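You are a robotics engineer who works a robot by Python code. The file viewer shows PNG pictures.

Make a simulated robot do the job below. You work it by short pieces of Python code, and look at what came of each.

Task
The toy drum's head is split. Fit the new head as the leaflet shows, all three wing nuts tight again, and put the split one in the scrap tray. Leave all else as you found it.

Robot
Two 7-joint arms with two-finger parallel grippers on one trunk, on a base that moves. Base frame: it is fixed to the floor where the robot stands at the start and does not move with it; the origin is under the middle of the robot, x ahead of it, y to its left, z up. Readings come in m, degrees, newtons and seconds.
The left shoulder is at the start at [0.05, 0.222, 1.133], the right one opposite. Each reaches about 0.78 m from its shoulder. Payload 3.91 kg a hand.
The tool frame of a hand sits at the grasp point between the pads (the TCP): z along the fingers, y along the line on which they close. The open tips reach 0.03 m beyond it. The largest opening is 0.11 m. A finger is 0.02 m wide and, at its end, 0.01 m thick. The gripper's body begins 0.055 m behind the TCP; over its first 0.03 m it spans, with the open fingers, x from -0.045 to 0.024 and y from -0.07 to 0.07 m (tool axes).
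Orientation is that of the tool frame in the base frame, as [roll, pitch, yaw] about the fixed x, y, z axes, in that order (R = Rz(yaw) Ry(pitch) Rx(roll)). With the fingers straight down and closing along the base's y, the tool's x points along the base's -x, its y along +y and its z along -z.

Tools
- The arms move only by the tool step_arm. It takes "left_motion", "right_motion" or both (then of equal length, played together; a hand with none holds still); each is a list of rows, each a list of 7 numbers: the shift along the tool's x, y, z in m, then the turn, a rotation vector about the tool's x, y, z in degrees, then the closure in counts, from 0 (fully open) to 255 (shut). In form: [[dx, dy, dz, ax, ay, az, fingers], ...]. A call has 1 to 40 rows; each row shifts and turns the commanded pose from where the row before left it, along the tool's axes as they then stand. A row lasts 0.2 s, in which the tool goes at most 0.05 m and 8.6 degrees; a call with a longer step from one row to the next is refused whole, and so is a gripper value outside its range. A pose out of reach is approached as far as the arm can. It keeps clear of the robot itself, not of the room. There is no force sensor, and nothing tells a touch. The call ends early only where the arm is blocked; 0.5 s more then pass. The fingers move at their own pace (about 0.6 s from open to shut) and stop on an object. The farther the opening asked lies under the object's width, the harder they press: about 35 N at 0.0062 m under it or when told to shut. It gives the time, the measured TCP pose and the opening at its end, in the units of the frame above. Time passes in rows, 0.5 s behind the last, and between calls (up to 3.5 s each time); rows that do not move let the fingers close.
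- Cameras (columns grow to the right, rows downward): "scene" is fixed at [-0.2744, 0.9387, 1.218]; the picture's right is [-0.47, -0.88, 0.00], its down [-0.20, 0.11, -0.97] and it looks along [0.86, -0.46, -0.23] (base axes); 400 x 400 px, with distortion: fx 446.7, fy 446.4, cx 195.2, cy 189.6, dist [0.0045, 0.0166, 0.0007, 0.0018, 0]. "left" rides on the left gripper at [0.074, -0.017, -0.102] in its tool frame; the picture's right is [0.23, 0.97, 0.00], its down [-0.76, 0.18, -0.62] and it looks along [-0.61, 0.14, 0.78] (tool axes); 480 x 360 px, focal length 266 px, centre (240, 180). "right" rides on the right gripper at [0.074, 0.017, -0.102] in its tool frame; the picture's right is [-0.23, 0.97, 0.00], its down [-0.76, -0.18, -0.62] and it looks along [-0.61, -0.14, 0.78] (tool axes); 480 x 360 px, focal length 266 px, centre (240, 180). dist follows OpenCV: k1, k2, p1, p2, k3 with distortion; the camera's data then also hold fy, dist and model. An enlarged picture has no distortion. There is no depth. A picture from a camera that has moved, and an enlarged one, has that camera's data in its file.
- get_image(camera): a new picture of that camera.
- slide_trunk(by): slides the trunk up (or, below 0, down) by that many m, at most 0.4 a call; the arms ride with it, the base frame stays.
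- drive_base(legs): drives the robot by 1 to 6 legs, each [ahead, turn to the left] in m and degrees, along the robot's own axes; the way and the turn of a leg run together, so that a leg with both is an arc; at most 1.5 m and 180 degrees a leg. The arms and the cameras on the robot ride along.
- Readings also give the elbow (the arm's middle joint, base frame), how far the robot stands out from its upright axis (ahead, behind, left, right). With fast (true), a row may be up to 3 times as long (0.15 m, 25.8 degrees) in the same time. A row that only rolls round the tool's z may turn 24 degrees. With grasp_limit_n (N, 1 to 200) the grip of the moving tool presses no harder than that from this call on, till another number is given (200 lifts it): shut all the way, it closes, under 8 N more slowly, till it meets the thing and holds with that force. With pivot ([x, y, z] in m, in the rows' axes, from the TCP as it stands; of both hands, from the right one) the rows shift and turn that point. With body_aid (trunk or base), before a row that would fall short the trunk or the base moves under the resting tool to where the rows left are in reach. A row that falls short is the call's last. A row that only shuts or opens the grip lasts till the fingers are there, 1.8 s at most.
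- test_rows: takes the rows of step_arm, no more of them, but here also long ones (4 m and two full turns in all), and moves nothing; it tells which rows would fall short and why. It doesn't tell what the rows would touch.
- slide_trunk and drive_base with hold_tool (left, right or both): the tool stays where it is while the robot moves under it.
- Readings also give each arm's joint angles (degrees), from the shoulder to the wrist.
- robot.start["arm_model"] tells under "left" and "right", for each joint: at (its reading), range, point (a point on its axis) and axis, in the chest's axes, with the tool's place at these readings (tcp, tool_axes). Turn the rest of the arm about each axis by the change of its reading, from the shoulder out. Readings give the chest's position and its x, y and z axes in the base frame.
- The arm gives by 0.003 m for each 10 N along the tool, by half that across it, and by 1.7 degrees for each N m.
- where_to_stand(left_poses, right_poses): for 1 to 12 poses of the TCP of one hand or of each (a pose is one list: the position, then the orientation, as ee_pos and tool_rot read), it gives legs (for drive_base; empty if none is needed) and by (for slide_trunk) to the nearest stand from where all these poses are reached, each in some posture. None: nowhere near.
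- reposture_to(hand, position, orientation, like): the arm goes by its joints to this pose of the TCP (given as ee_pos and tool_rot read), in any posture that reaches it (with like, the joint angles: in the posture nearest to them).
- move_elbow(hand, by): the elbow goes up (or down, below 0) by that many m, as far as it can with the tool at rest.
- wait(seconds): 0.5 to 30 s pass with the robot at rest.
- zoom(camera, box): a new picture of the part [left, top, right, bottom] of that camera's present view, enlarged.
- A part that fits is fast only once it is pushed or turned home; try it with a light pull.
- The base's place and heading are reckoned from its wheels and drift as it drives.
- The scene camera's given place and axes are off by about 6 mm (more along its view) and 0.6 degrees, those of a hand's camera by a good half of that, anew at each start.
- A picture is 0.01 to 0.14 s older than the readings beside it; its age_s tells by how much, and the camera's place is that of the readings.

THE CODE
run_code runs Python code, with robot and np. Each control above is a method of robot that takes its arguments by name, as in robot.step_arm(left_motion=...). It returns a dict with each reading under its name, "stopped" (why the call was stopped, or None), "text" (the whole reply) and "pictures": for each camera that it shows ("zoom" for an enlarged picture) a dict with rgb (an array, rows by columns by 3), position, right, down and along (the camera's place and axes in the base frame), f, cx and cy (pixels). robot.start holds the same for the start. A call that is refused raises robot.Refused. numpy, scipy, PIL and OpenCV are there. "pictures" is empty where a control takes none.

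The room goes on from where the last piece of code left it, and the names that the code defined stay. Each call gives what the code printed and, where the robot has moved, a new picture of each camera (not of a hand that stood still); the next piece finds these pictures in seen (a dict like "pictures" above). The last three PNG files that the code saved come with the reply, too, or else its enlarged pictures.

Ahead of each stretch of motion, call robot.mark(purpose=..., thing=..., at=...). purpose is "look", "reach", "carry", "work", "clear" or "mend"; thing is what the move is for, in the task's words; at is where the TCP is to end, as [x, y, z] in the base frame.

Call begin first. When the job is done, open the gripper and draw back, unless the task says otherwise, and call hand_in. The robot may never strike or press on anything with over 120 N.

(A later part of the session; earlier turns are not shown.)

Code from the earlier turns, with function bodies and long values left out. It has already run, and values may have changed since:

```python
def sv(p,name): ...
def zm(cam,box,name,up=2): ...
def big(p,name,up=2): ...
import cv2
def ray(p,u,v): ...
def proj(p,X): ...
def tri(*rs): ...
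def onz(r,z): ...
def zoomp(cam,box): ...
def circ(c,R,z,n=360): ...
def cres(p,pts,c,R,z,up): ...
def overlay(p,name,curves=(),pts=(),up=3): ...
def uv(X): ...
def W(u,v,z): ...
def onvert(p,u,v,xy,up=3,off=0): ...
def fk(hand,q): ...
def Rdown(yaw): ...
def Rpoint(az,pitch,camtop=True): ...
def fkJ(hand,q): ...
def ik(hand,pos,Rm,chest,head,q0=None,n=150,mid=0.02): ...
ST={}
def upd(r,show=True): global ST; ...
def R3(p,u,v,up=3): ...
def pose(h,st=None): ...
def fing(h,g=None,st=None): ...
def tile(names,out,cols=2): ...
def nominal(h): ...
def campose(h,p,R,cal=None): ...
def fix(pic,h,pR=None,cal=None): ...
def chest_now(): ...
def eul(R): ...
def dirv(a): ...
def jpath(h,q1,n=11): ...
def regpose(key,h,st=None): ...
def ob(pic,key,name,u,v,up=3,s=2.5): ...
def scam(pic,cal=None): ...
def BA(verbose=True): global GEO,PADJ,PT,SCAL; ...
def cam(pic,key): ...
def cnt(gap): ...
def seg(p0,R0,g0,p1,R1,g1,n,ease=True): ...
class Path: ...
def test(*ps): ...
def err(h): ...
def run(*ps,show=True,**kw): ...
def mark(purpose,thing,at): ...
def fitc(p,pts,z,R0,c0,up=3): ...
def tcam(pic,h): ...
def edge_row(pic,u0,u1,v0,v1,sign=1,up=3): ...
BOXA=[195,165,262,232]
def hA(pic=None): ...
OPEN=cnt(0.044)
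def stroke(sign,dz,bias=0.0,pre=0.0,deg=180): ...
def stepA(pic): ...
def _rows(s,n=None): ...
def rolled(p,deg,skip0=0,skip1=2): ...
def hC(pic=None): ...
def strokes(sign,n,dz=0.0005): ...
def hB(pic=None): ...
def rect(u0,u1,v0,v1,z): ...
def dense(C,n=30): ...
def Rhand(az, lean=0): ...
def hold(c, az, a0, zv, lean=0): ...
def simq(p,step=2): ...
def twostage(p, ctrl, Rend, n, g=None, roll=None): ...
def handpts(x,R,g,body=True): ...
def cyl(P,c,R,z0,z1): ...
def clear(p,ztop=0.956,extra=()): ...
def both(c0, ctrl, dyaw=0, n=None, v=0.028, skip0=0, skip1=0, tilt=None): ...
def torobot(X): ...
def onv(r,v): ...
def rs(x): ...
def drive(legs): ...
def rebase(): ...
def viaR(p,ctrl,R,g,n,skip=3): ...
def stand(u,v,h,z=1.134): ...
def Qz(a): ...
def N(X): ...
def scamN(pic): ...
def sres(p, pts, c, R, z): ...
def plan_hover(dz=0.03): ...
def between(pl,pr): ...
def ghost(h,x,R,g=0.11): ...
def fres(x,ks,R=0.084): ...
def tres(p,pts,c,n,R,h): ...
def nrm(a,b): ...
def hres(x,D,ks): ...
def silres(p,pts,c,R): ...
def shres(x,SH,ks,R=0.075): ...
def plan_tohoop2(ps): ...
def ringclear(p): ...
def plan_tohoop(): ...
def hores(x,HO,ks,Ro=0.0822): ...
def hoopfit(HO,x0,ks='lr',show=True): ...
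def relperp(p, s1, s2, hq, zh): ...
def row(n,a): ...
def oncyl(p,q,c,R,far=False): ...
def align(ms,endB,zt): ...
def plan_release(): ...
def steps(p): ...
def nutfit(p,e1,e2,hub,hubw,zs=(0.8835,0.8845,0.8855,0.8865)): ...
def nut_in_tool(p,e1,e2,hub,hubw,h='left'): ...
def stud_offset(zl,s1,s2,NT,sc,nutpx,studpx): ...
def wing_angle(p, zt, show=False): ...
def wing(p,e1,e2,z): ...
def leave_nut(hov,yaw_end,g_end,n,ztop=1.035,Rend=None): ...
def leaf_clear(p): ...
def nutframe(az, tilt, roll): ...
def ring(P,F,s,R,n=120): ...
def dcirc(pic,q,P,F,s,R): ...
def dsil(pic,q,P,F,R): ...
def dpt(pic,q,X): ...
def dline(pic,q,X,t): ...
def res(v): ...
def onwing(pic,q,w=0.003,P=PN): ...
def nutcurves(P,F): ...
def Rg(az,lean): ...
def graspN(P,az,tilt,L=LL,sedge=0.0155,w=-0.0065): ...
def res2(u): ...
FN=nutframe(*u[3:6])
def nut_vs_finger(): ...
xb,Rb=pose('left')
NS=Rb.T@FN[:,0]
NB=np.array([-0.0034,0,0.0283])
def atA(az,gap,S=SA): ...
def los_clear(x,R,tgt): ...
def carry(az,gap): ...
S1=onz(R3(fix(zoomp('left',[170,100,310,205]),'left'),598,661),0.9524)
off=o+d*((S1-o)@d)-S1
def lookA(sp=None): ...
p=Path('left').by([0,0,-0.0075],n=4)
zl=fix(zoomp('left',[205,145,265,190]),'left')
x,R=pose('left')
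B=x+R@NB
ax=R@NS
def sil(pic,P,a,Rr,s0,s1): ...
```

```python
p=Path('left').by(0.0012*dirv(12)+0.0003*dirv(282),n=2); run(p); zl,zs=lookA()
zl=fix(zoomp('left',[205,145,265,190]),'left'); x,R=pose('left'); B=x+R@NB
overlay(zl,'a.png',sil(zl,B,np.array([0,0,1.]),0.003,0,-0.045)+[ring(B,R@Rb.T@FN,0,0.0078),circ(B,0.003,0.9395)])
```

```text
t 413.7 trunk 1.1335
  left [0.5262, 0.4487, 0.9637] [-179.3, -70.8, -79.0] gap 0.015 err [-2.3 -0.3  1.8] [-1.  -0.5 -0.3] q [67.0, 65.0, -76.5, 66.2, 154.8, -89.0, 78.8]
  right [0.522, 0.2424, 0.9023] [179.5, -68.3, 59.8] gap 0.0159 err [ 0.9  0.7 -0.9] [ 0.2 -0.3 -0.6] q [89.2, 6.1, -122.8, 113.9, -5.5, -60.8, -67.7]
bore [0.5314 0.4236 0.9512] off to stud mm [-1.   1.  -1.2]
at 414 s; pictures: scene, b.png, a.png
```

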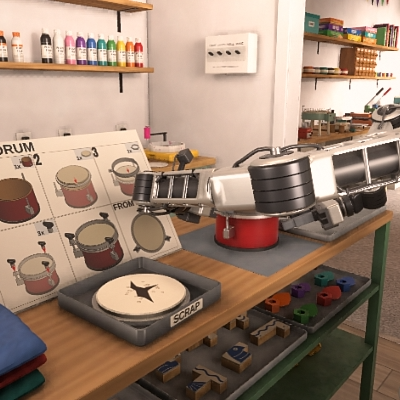

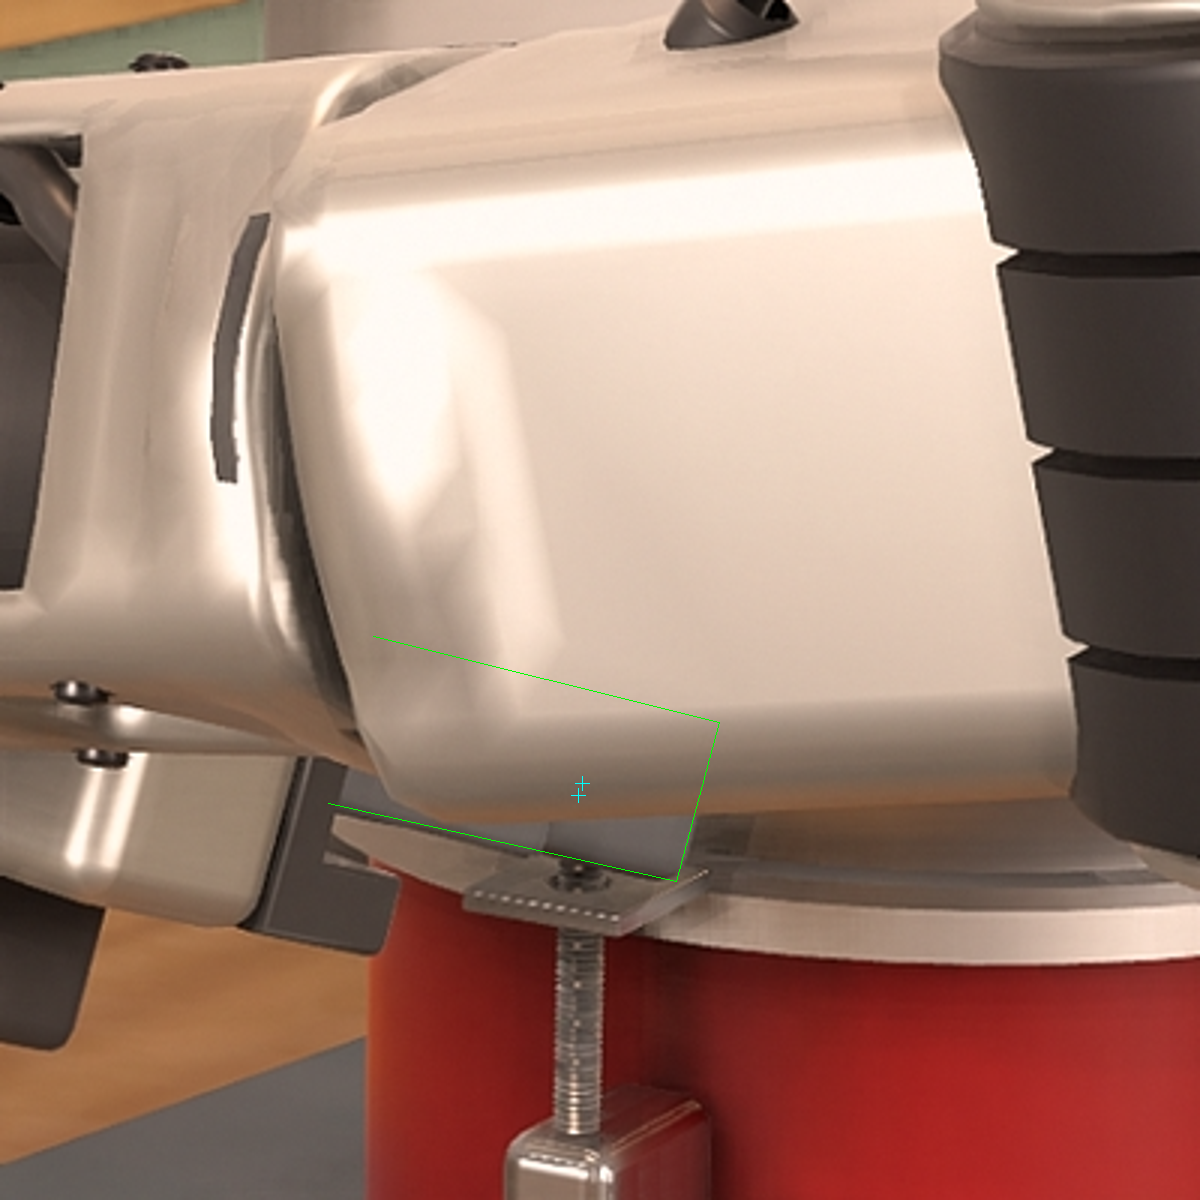

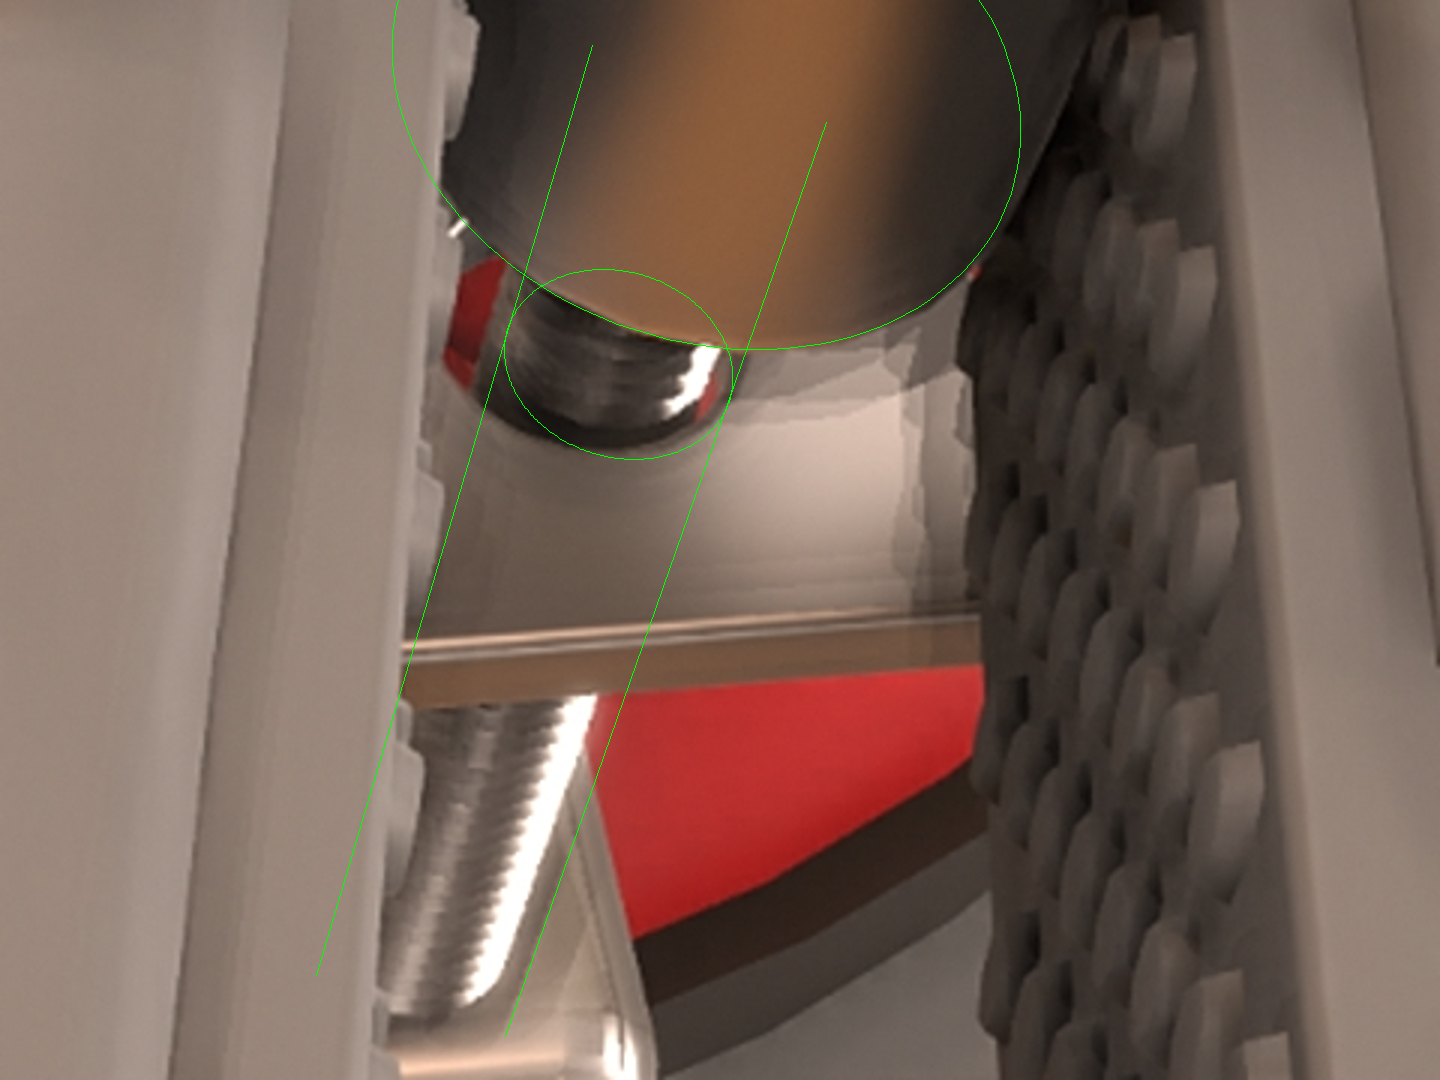

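```python
def lookA2():
    zl,zs=lookA(); zl=fix(zoomp('left',[205,145,265,190]),'left'); x,R=pose('left'); B=x+R@NB
    overlay(zl,'a.png',sil(zl,B,np.array([0,0,1.]),0.003,0,-0.045)+[ring(B,R@Rb.T@FN,0,0.0078),circ(B,0.003,0.9395)]); return zl,zs
p=Path('left').by([0,0,0.003],n=3); run(p); zl,zs=lookA2()
```

```text
t 414.5 trunk 1.1334
  left [0.5273, 0.4471, 0.9634] [179.8, -70.2, -78.2] gap 0.015 err [-1.2 -1.9 -1.5] [-0.5 -0.  -0.4] q [67.2, 64.9, -76.5, 66.4, 154.3, -88.9, 79.3]
  right [0.522, 0.2424, 0.9023] [179.5, -68.3, 59.8] gap 0.0159 err [ 0.9  0.7 -0.9] [ 0.2 -0.3 -0.6] q [89.3, 6.1, -122.7, 114.0, -5.5, -60.9, -67.7]
bore [0.5324 0.4221 0.9506] off to stud mm [-0.  -0.4 -1.8]
at 415 s; pictures: scene, b.png, a.png
```

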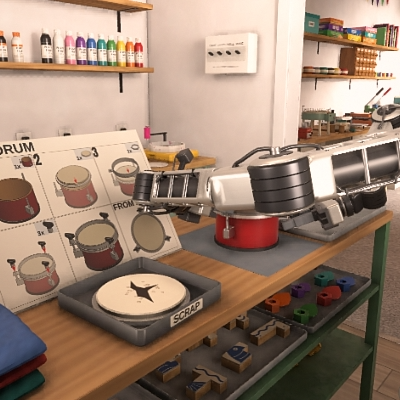

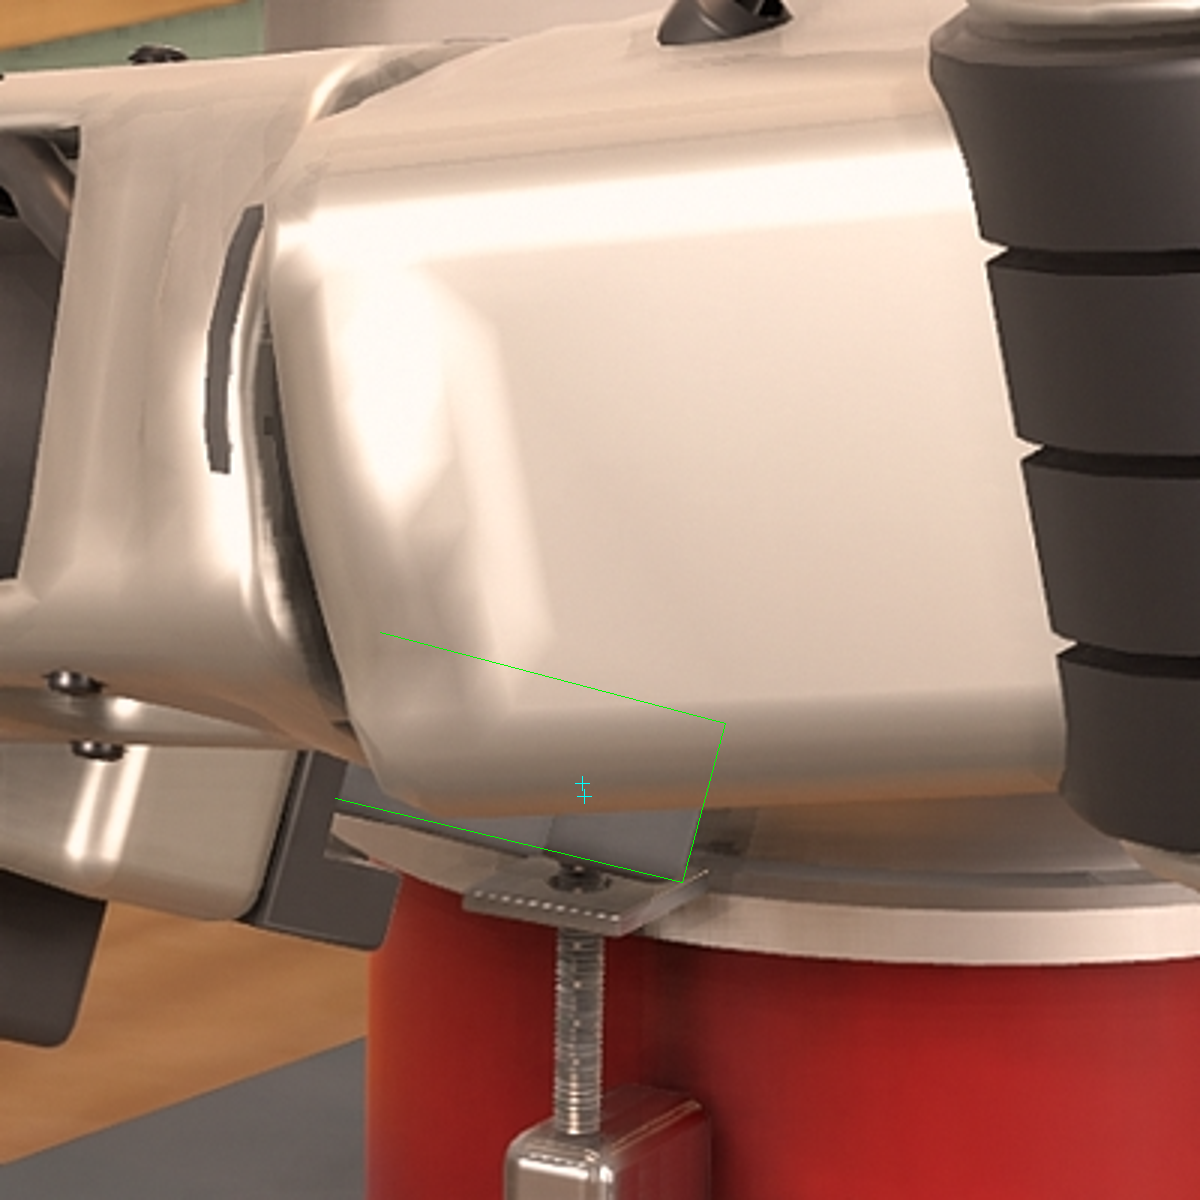

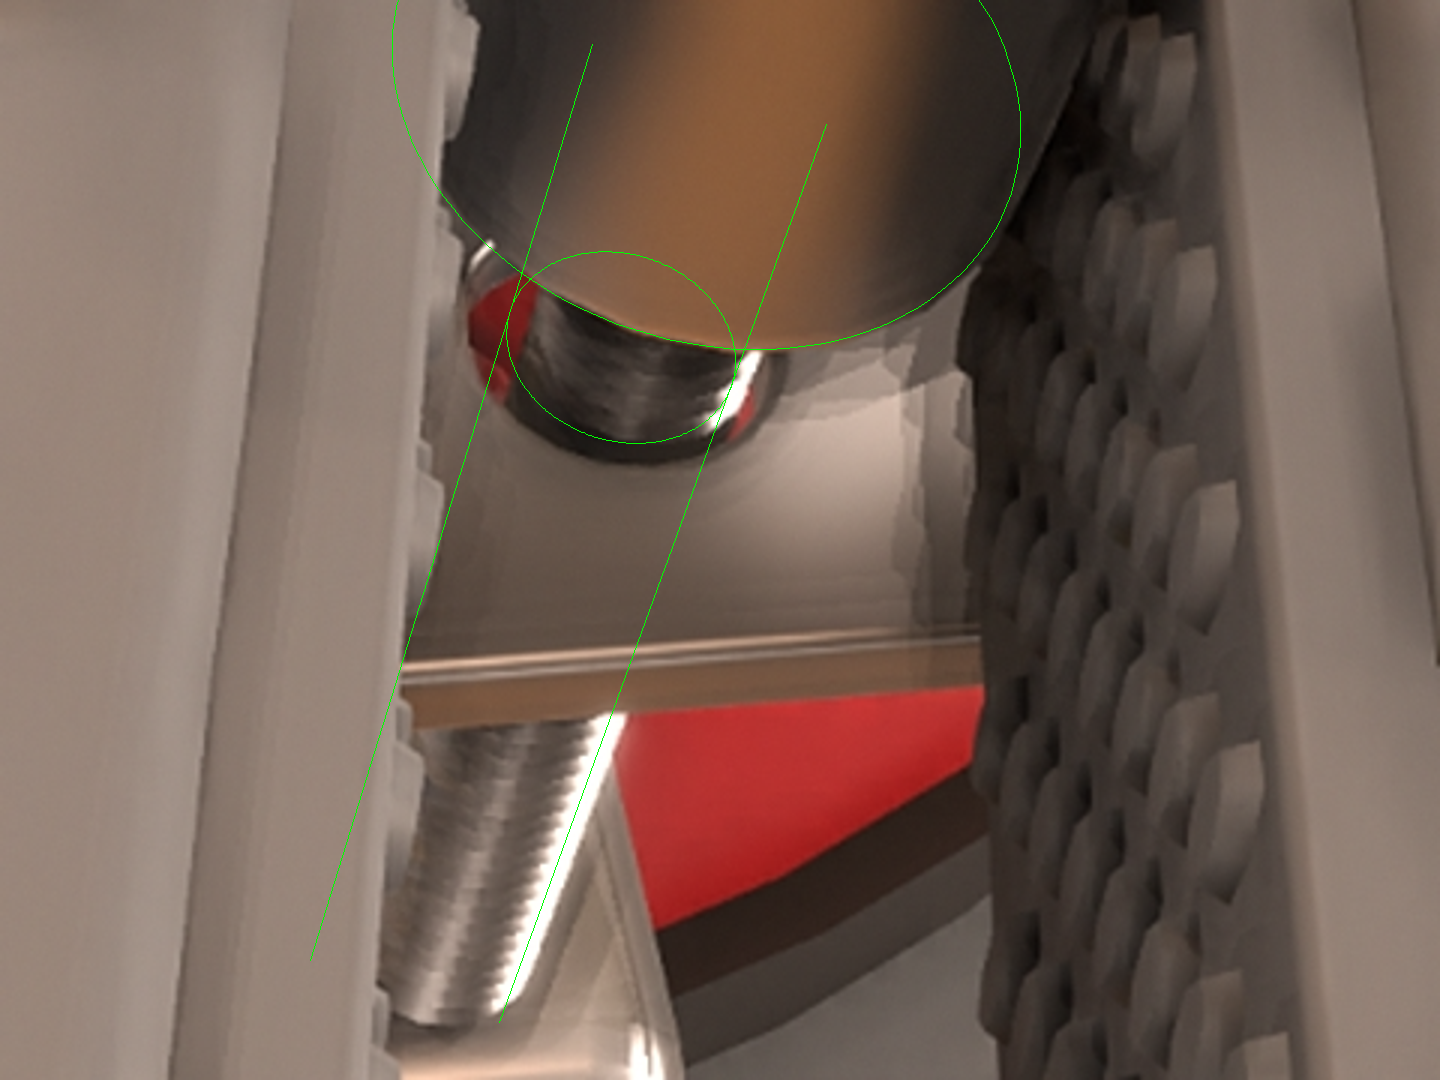

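```python
p=Path('left').by(-0.0004*dirv(12)-0.0002*dirv(282),n=1).by([0,0,-0.003],n=3); run(p); zl,zs=lookA2()
```

```text
t 415.5 trunk 1.1336
  left [0.5283, 0.448, 0.9633] [-179.3, -70.6, -79.0] gap 0.015 err [ 0.3 -1.1  1.4] [-0.8 -0.4 -0.3] q [67.0, 64.9, -76.4, 66.0, 154.6, -89.0, 78.9]
  right [0.5219, 0.2425, 0.9023] [179.6, -68.2, 59.7] gap 0.0159 err [ 0.8  0.8 -0.9] [ 0.1 -0.2 -0.6] q [89.2, 6.1, -122.8, 113.9, -5.6, -60.9, -67.7]
bore [0.5335 0.423  0.9507] off to stud mm [ 1.1  0.4 -1.7]
at 416 s; pictures: scene, b.png, a.png
```

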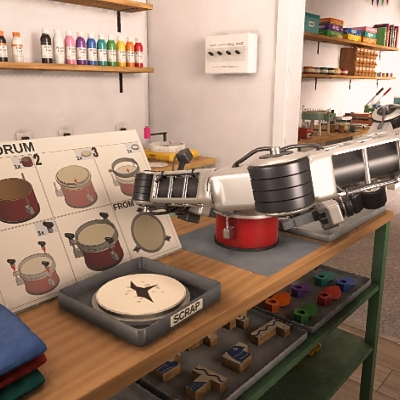

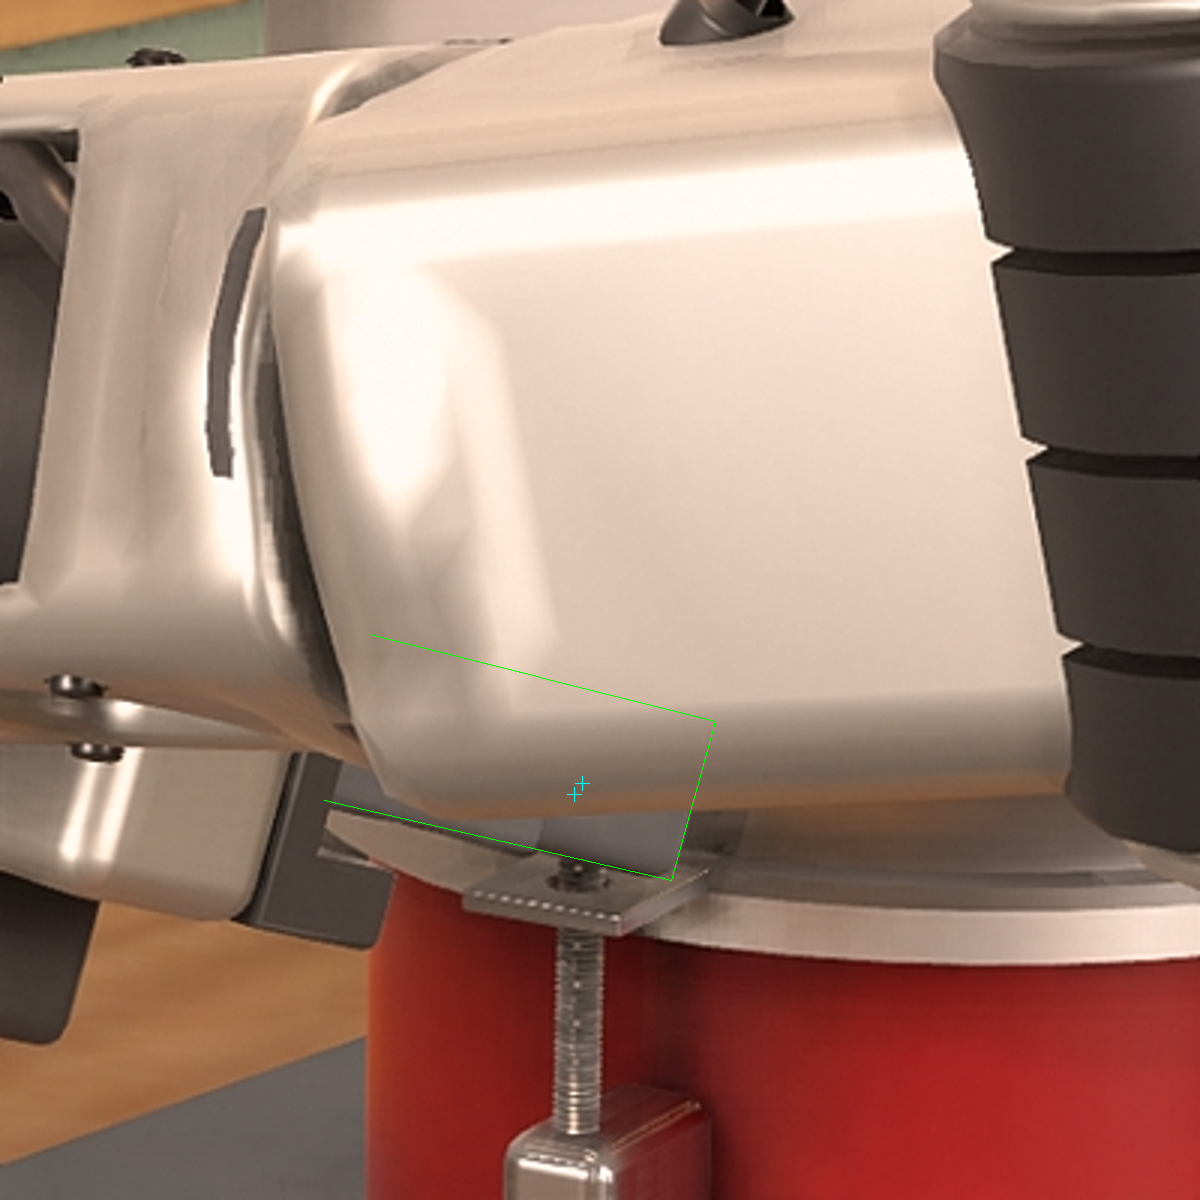

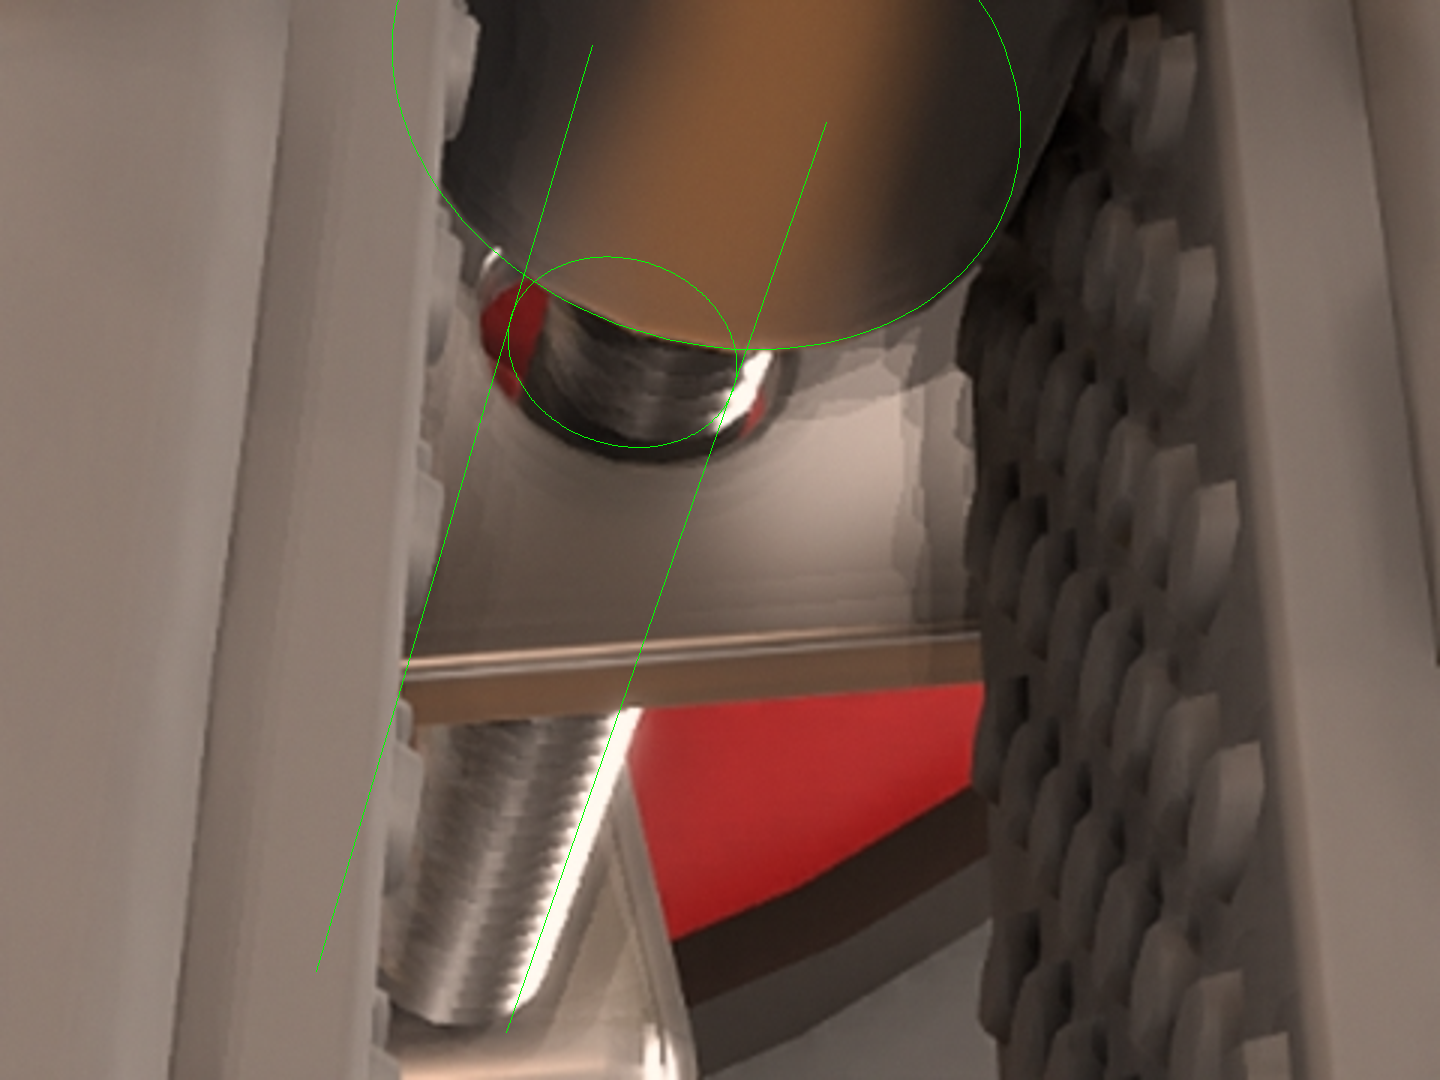

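```python
zs_prev,zl_prev=zs,zl
p=Path('left').by(-0.0006*dirv(12)+0.0004*dirv(282)+[0,0,0.0035],n=2); p.grip(255); run(p); zl,zs=lookA2()
def shift(a,b,box):
    A=cv2.cvtColor(cv2.resize(a['rgb'],None,fx=3,fy=3,interpolation=cv2.INTER_CUBIC),cv2.COLOR_RGB2GRAY); Bm=cv2.cvtColor(cv2.resize(b['rgb'],None,fx=3,fy=3,interpolation=cv2.INTER_CUBIC),cv2.COLOR_RGB2GRAY)
    l,t,r_,bt=box; m=60; T=A[t:bt,l:r_]; l0,t0=max(0,l-m),max(0,t-m); S=cv2.matchTemplate(Bm[t0:bt+m,l0:r_+m],T,cv2.TM_CCOEFF_NORMED); j,i=np.unravel_index(S.argmax(),S.shape); return int(i+l0-l),int(j+t0-t),round(float(S.max()),2)
print('tab',shift(zs_prev,zs,(455,890,700,960)),'lug',shift(zs_prev,zs,(490,1080,720,1140)),'plate',shift(zs_prev,zs,(225,830,330,930)),'finger tip',shift(zs_prev,zs,(620,835,700,872)))
print('left cam tab',shift(zl_prev,zl,(470,370,830,800)))
```

```text
t 416.2 trunk 1.1334
  left [0.5281, 0.447, 0.963] [179.9, -70.2, -78.2] gap 0.015 err [ 0.6 -1.6 -2.4] [-0.5 -0.1 -0.3] q [67.1, 65.1, -76.4, 66.7, 154.3, -88.7, 79.4]
  right [0.5219, 0.2425, 0.9023] [179.6, -68.2, 59.7] gap 0.0159 err [ 0.8  0.8 -0.9] [ 0.1 -0.2 -0.6] q [89.2, 6.1, -122.7, 114.0, -5.6, -61.0, -67.7]
bore [0.5333 0.4221 0.9502] off to stud mm [ 0.8 -0.5 -2.2]
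tab (0, 0, 0.99) lug (0, 0, 1.0) plate (10, -1, 0.99) finger tip (10, 3, 0.94)
left cam tab (-31, 15, 0.97)
at 416 s; pictures: scene, b.png, a.png
```

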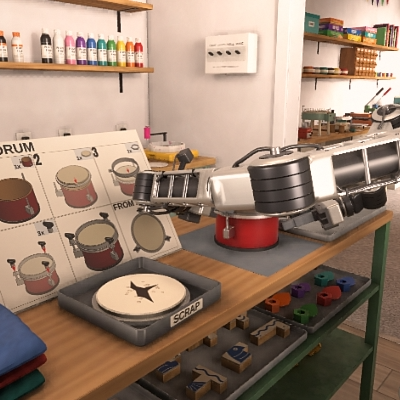

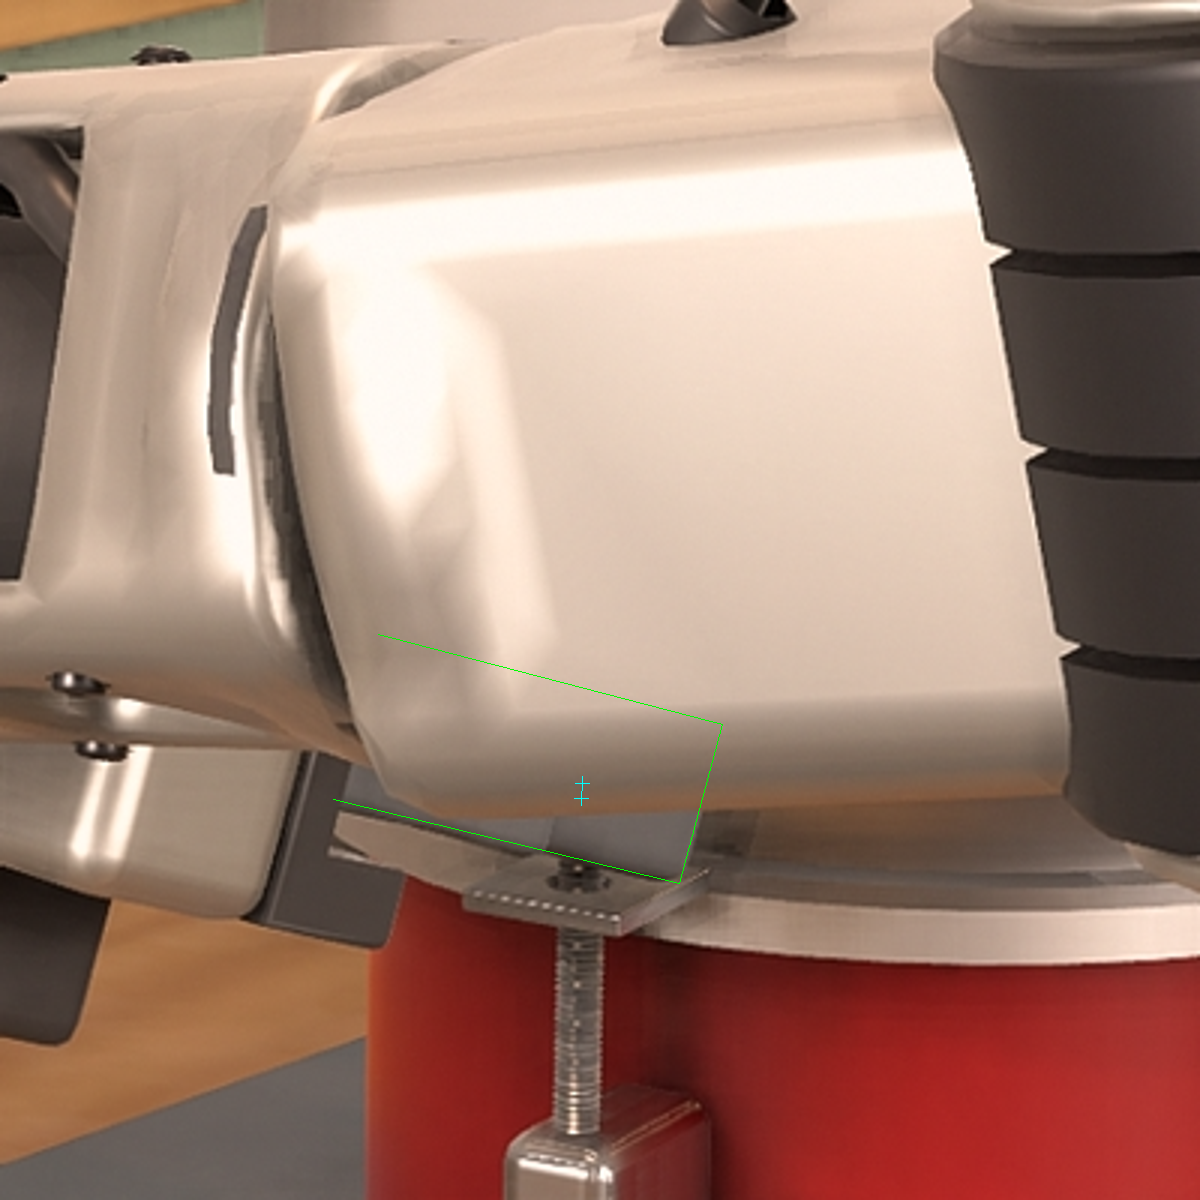

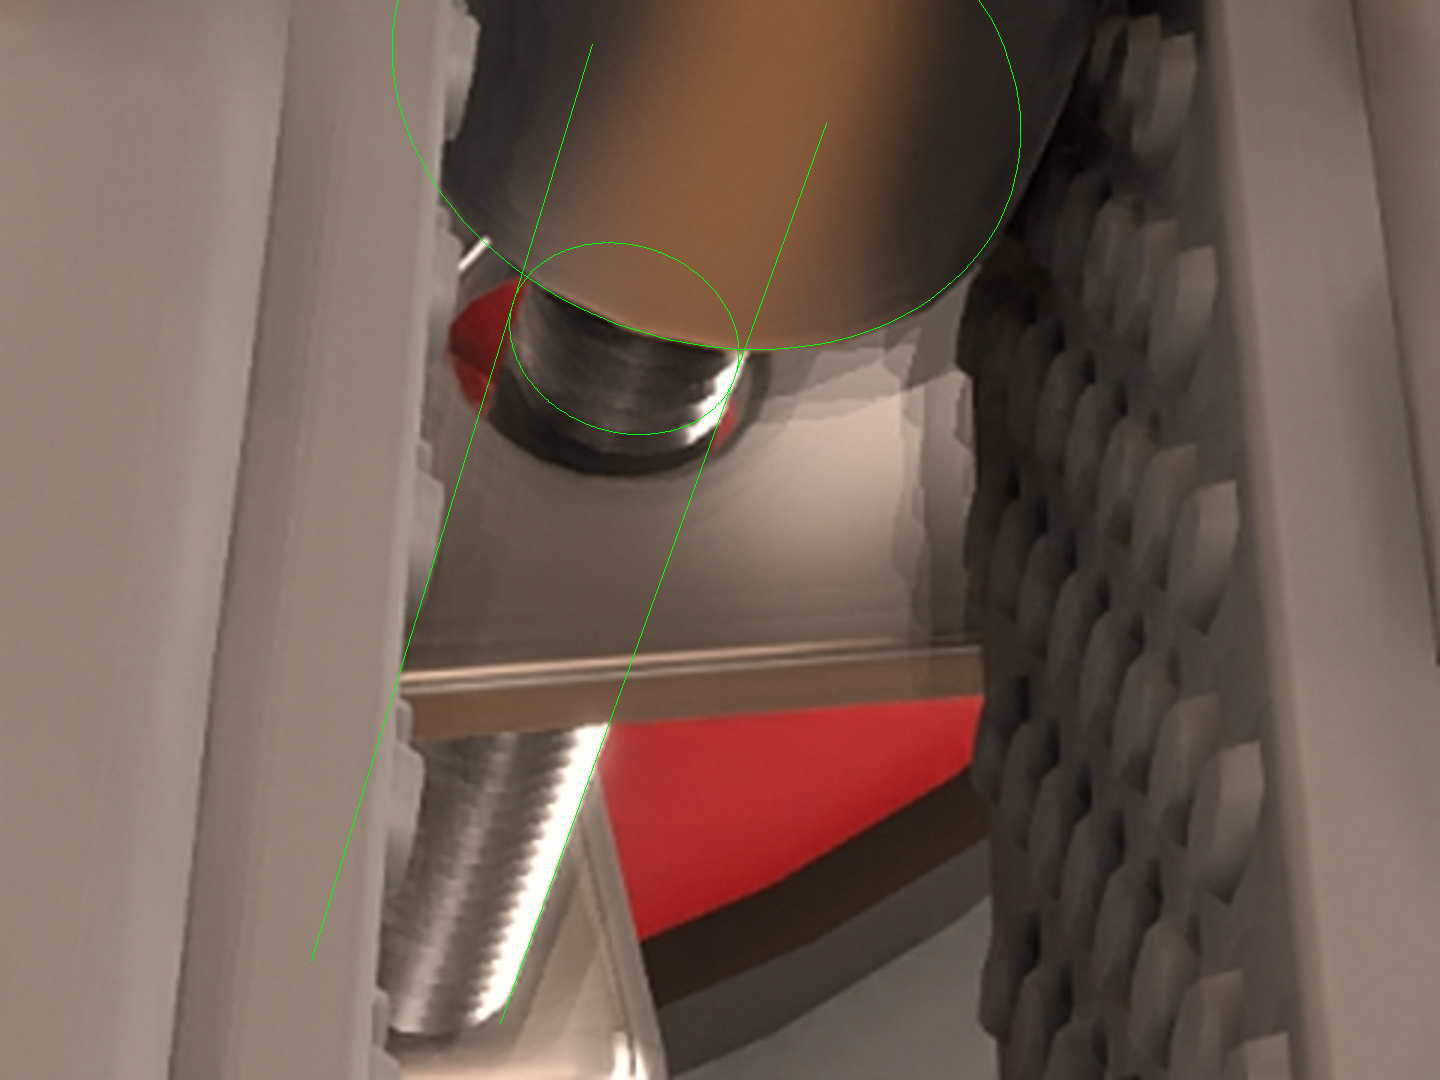

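```python
zs_prev,zl_prev=zs,zl
p=Path('left').by([0,0,-0.003],n=3); run(p); zl,zs=lookA2()
print('tab',shift(zs_prev,zs,(455,900,640,960)),'plate',shift(zs_prev,zs,(225,830,330,930)),'finger tip',shift(zs_prev,zs,(620,835,700,872)))
print('left cam tab',shift(zl_prev,zl,(470,480,830,800)))
```

```text
t 417.1 trunk 1.1335
  left [0.5276, 0.4455, 0.9621] [-179.9, -70.2, -78.5] gap 0.015 err [ 0.1 -3.1 -0.3] [-0.5 -0.1 -0.4] q [66.7, 65.1, -76.3, 66.6, 154.4, -88.6, 79.0]
  right [0.5219, 0.2425, 0.9023] [179.6, -68.2, 59.7] gap 0.0159 err [ 0.8  0.8 -0.9] [ 0.1 -0.2 -0.6] q [89.2, 6.1, -122.7, 114.0, -5.6, -61.0, -67.7]
bore [0.5327 0.4205 0.9493] off to stud mm [ 0.3 -2.  -3.1]
tab (0, 0, 0.99) plate (2, 18, 1.0) finger tip (2, 15, 0.92)
left cam tab (-2, -42, 0.96)
at 417 s; pictures: scene, b.png, a.png
```

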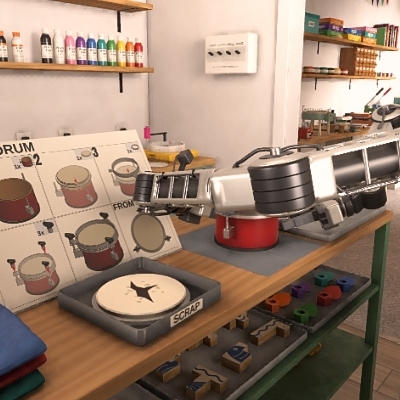

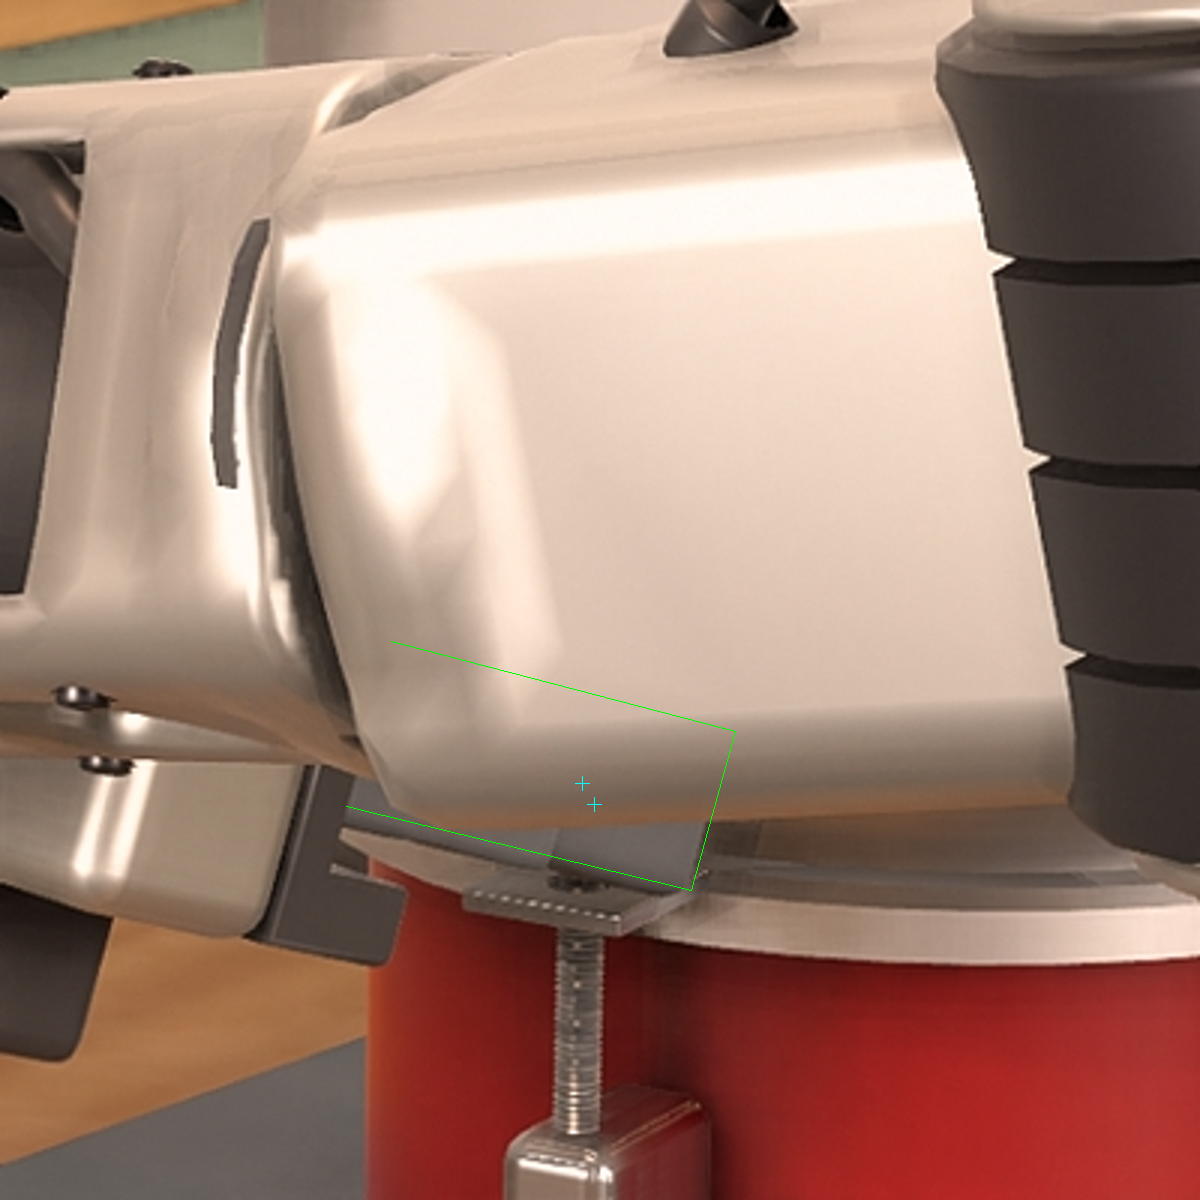

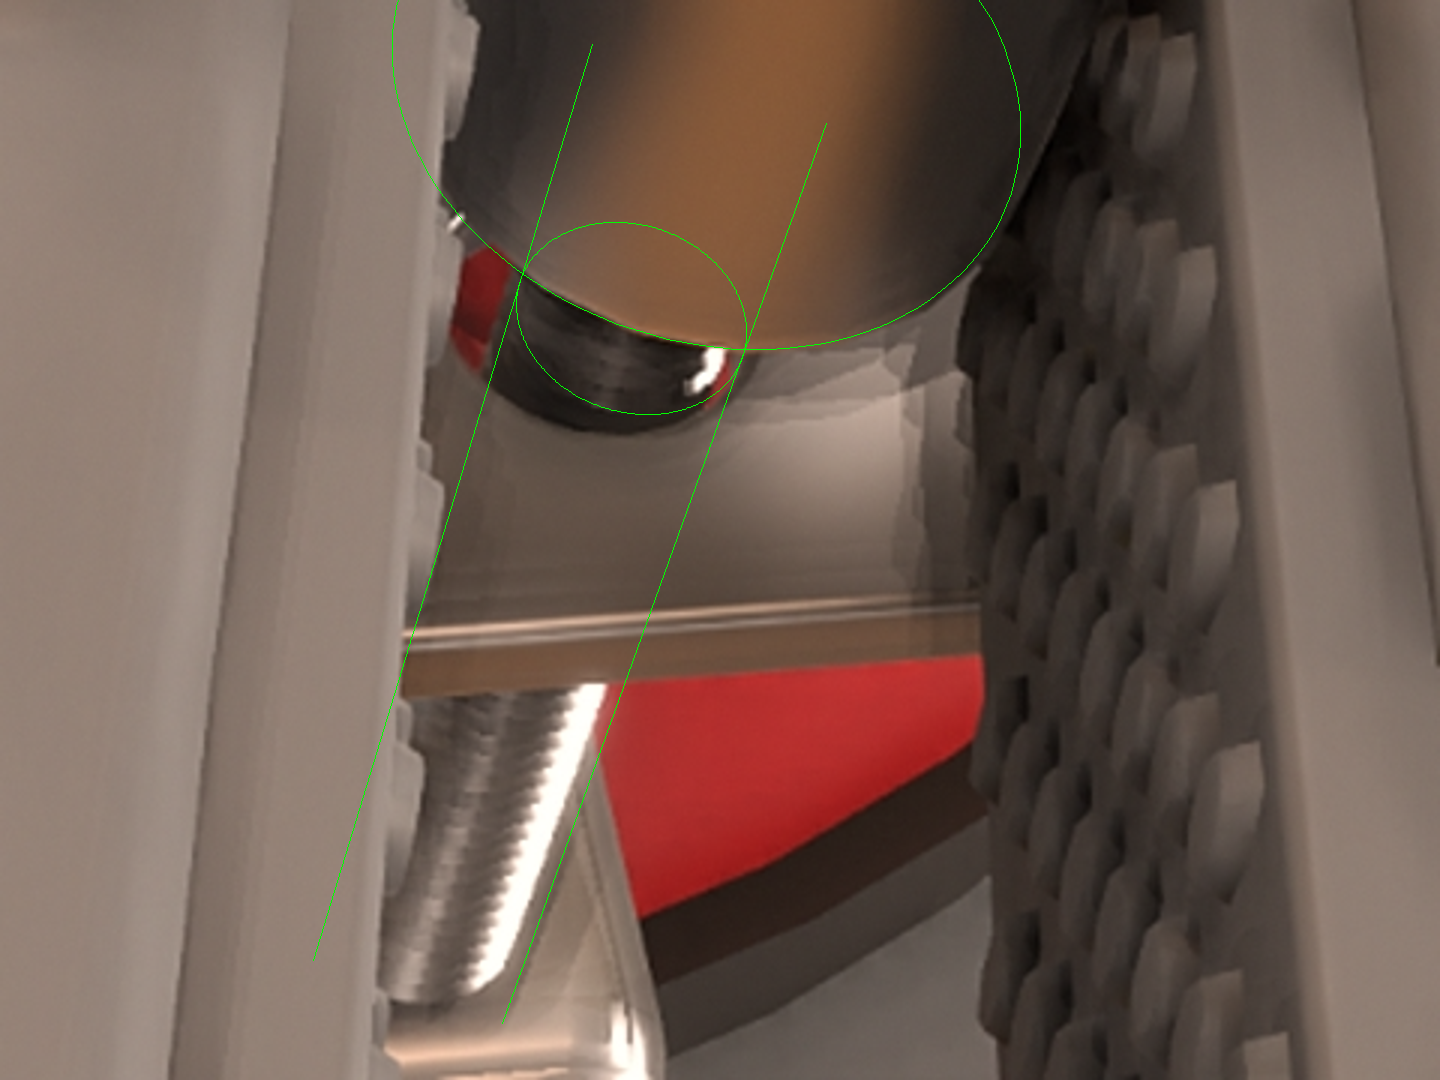

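```python
p=Path('left').by([0,0,-0.0012],n=2).grip(cnt(0.019)).grip(cnt(0.024)).grip(cnt(0.032)).grip(OPEN); run(p)
zl=fix(zoomp('left',[180,90,300,180]),'left'); big(zl,'a.png',3); zs=zm('scene',BOXA,'b.png',3)
```

```text
t 418.5 trunk 1.1335
  left [0.5276, 0.4468, 0.9588] [-179.9, -70.2, -78.4] gap 0.0436 err [ 0.1 -1.8 -2.4] [-0.5 -0.1 -0.3] q [66.6, 65.1, -76.3, 66.6, 154.3, -88.5, 79.0]
  right [0.5219, 0.2425, 0.9023] [179.6, -68.2, 59.7] gap 0.0159 err [ 0.8  0.8 -0.9] [ 0.1 -0.2 -0.6] q [89.2, 6.1, -122.8, 114.0, -5.6, -61.0, -67.7]
at 419 s; pictures: scene, left, a.png, b.png
```

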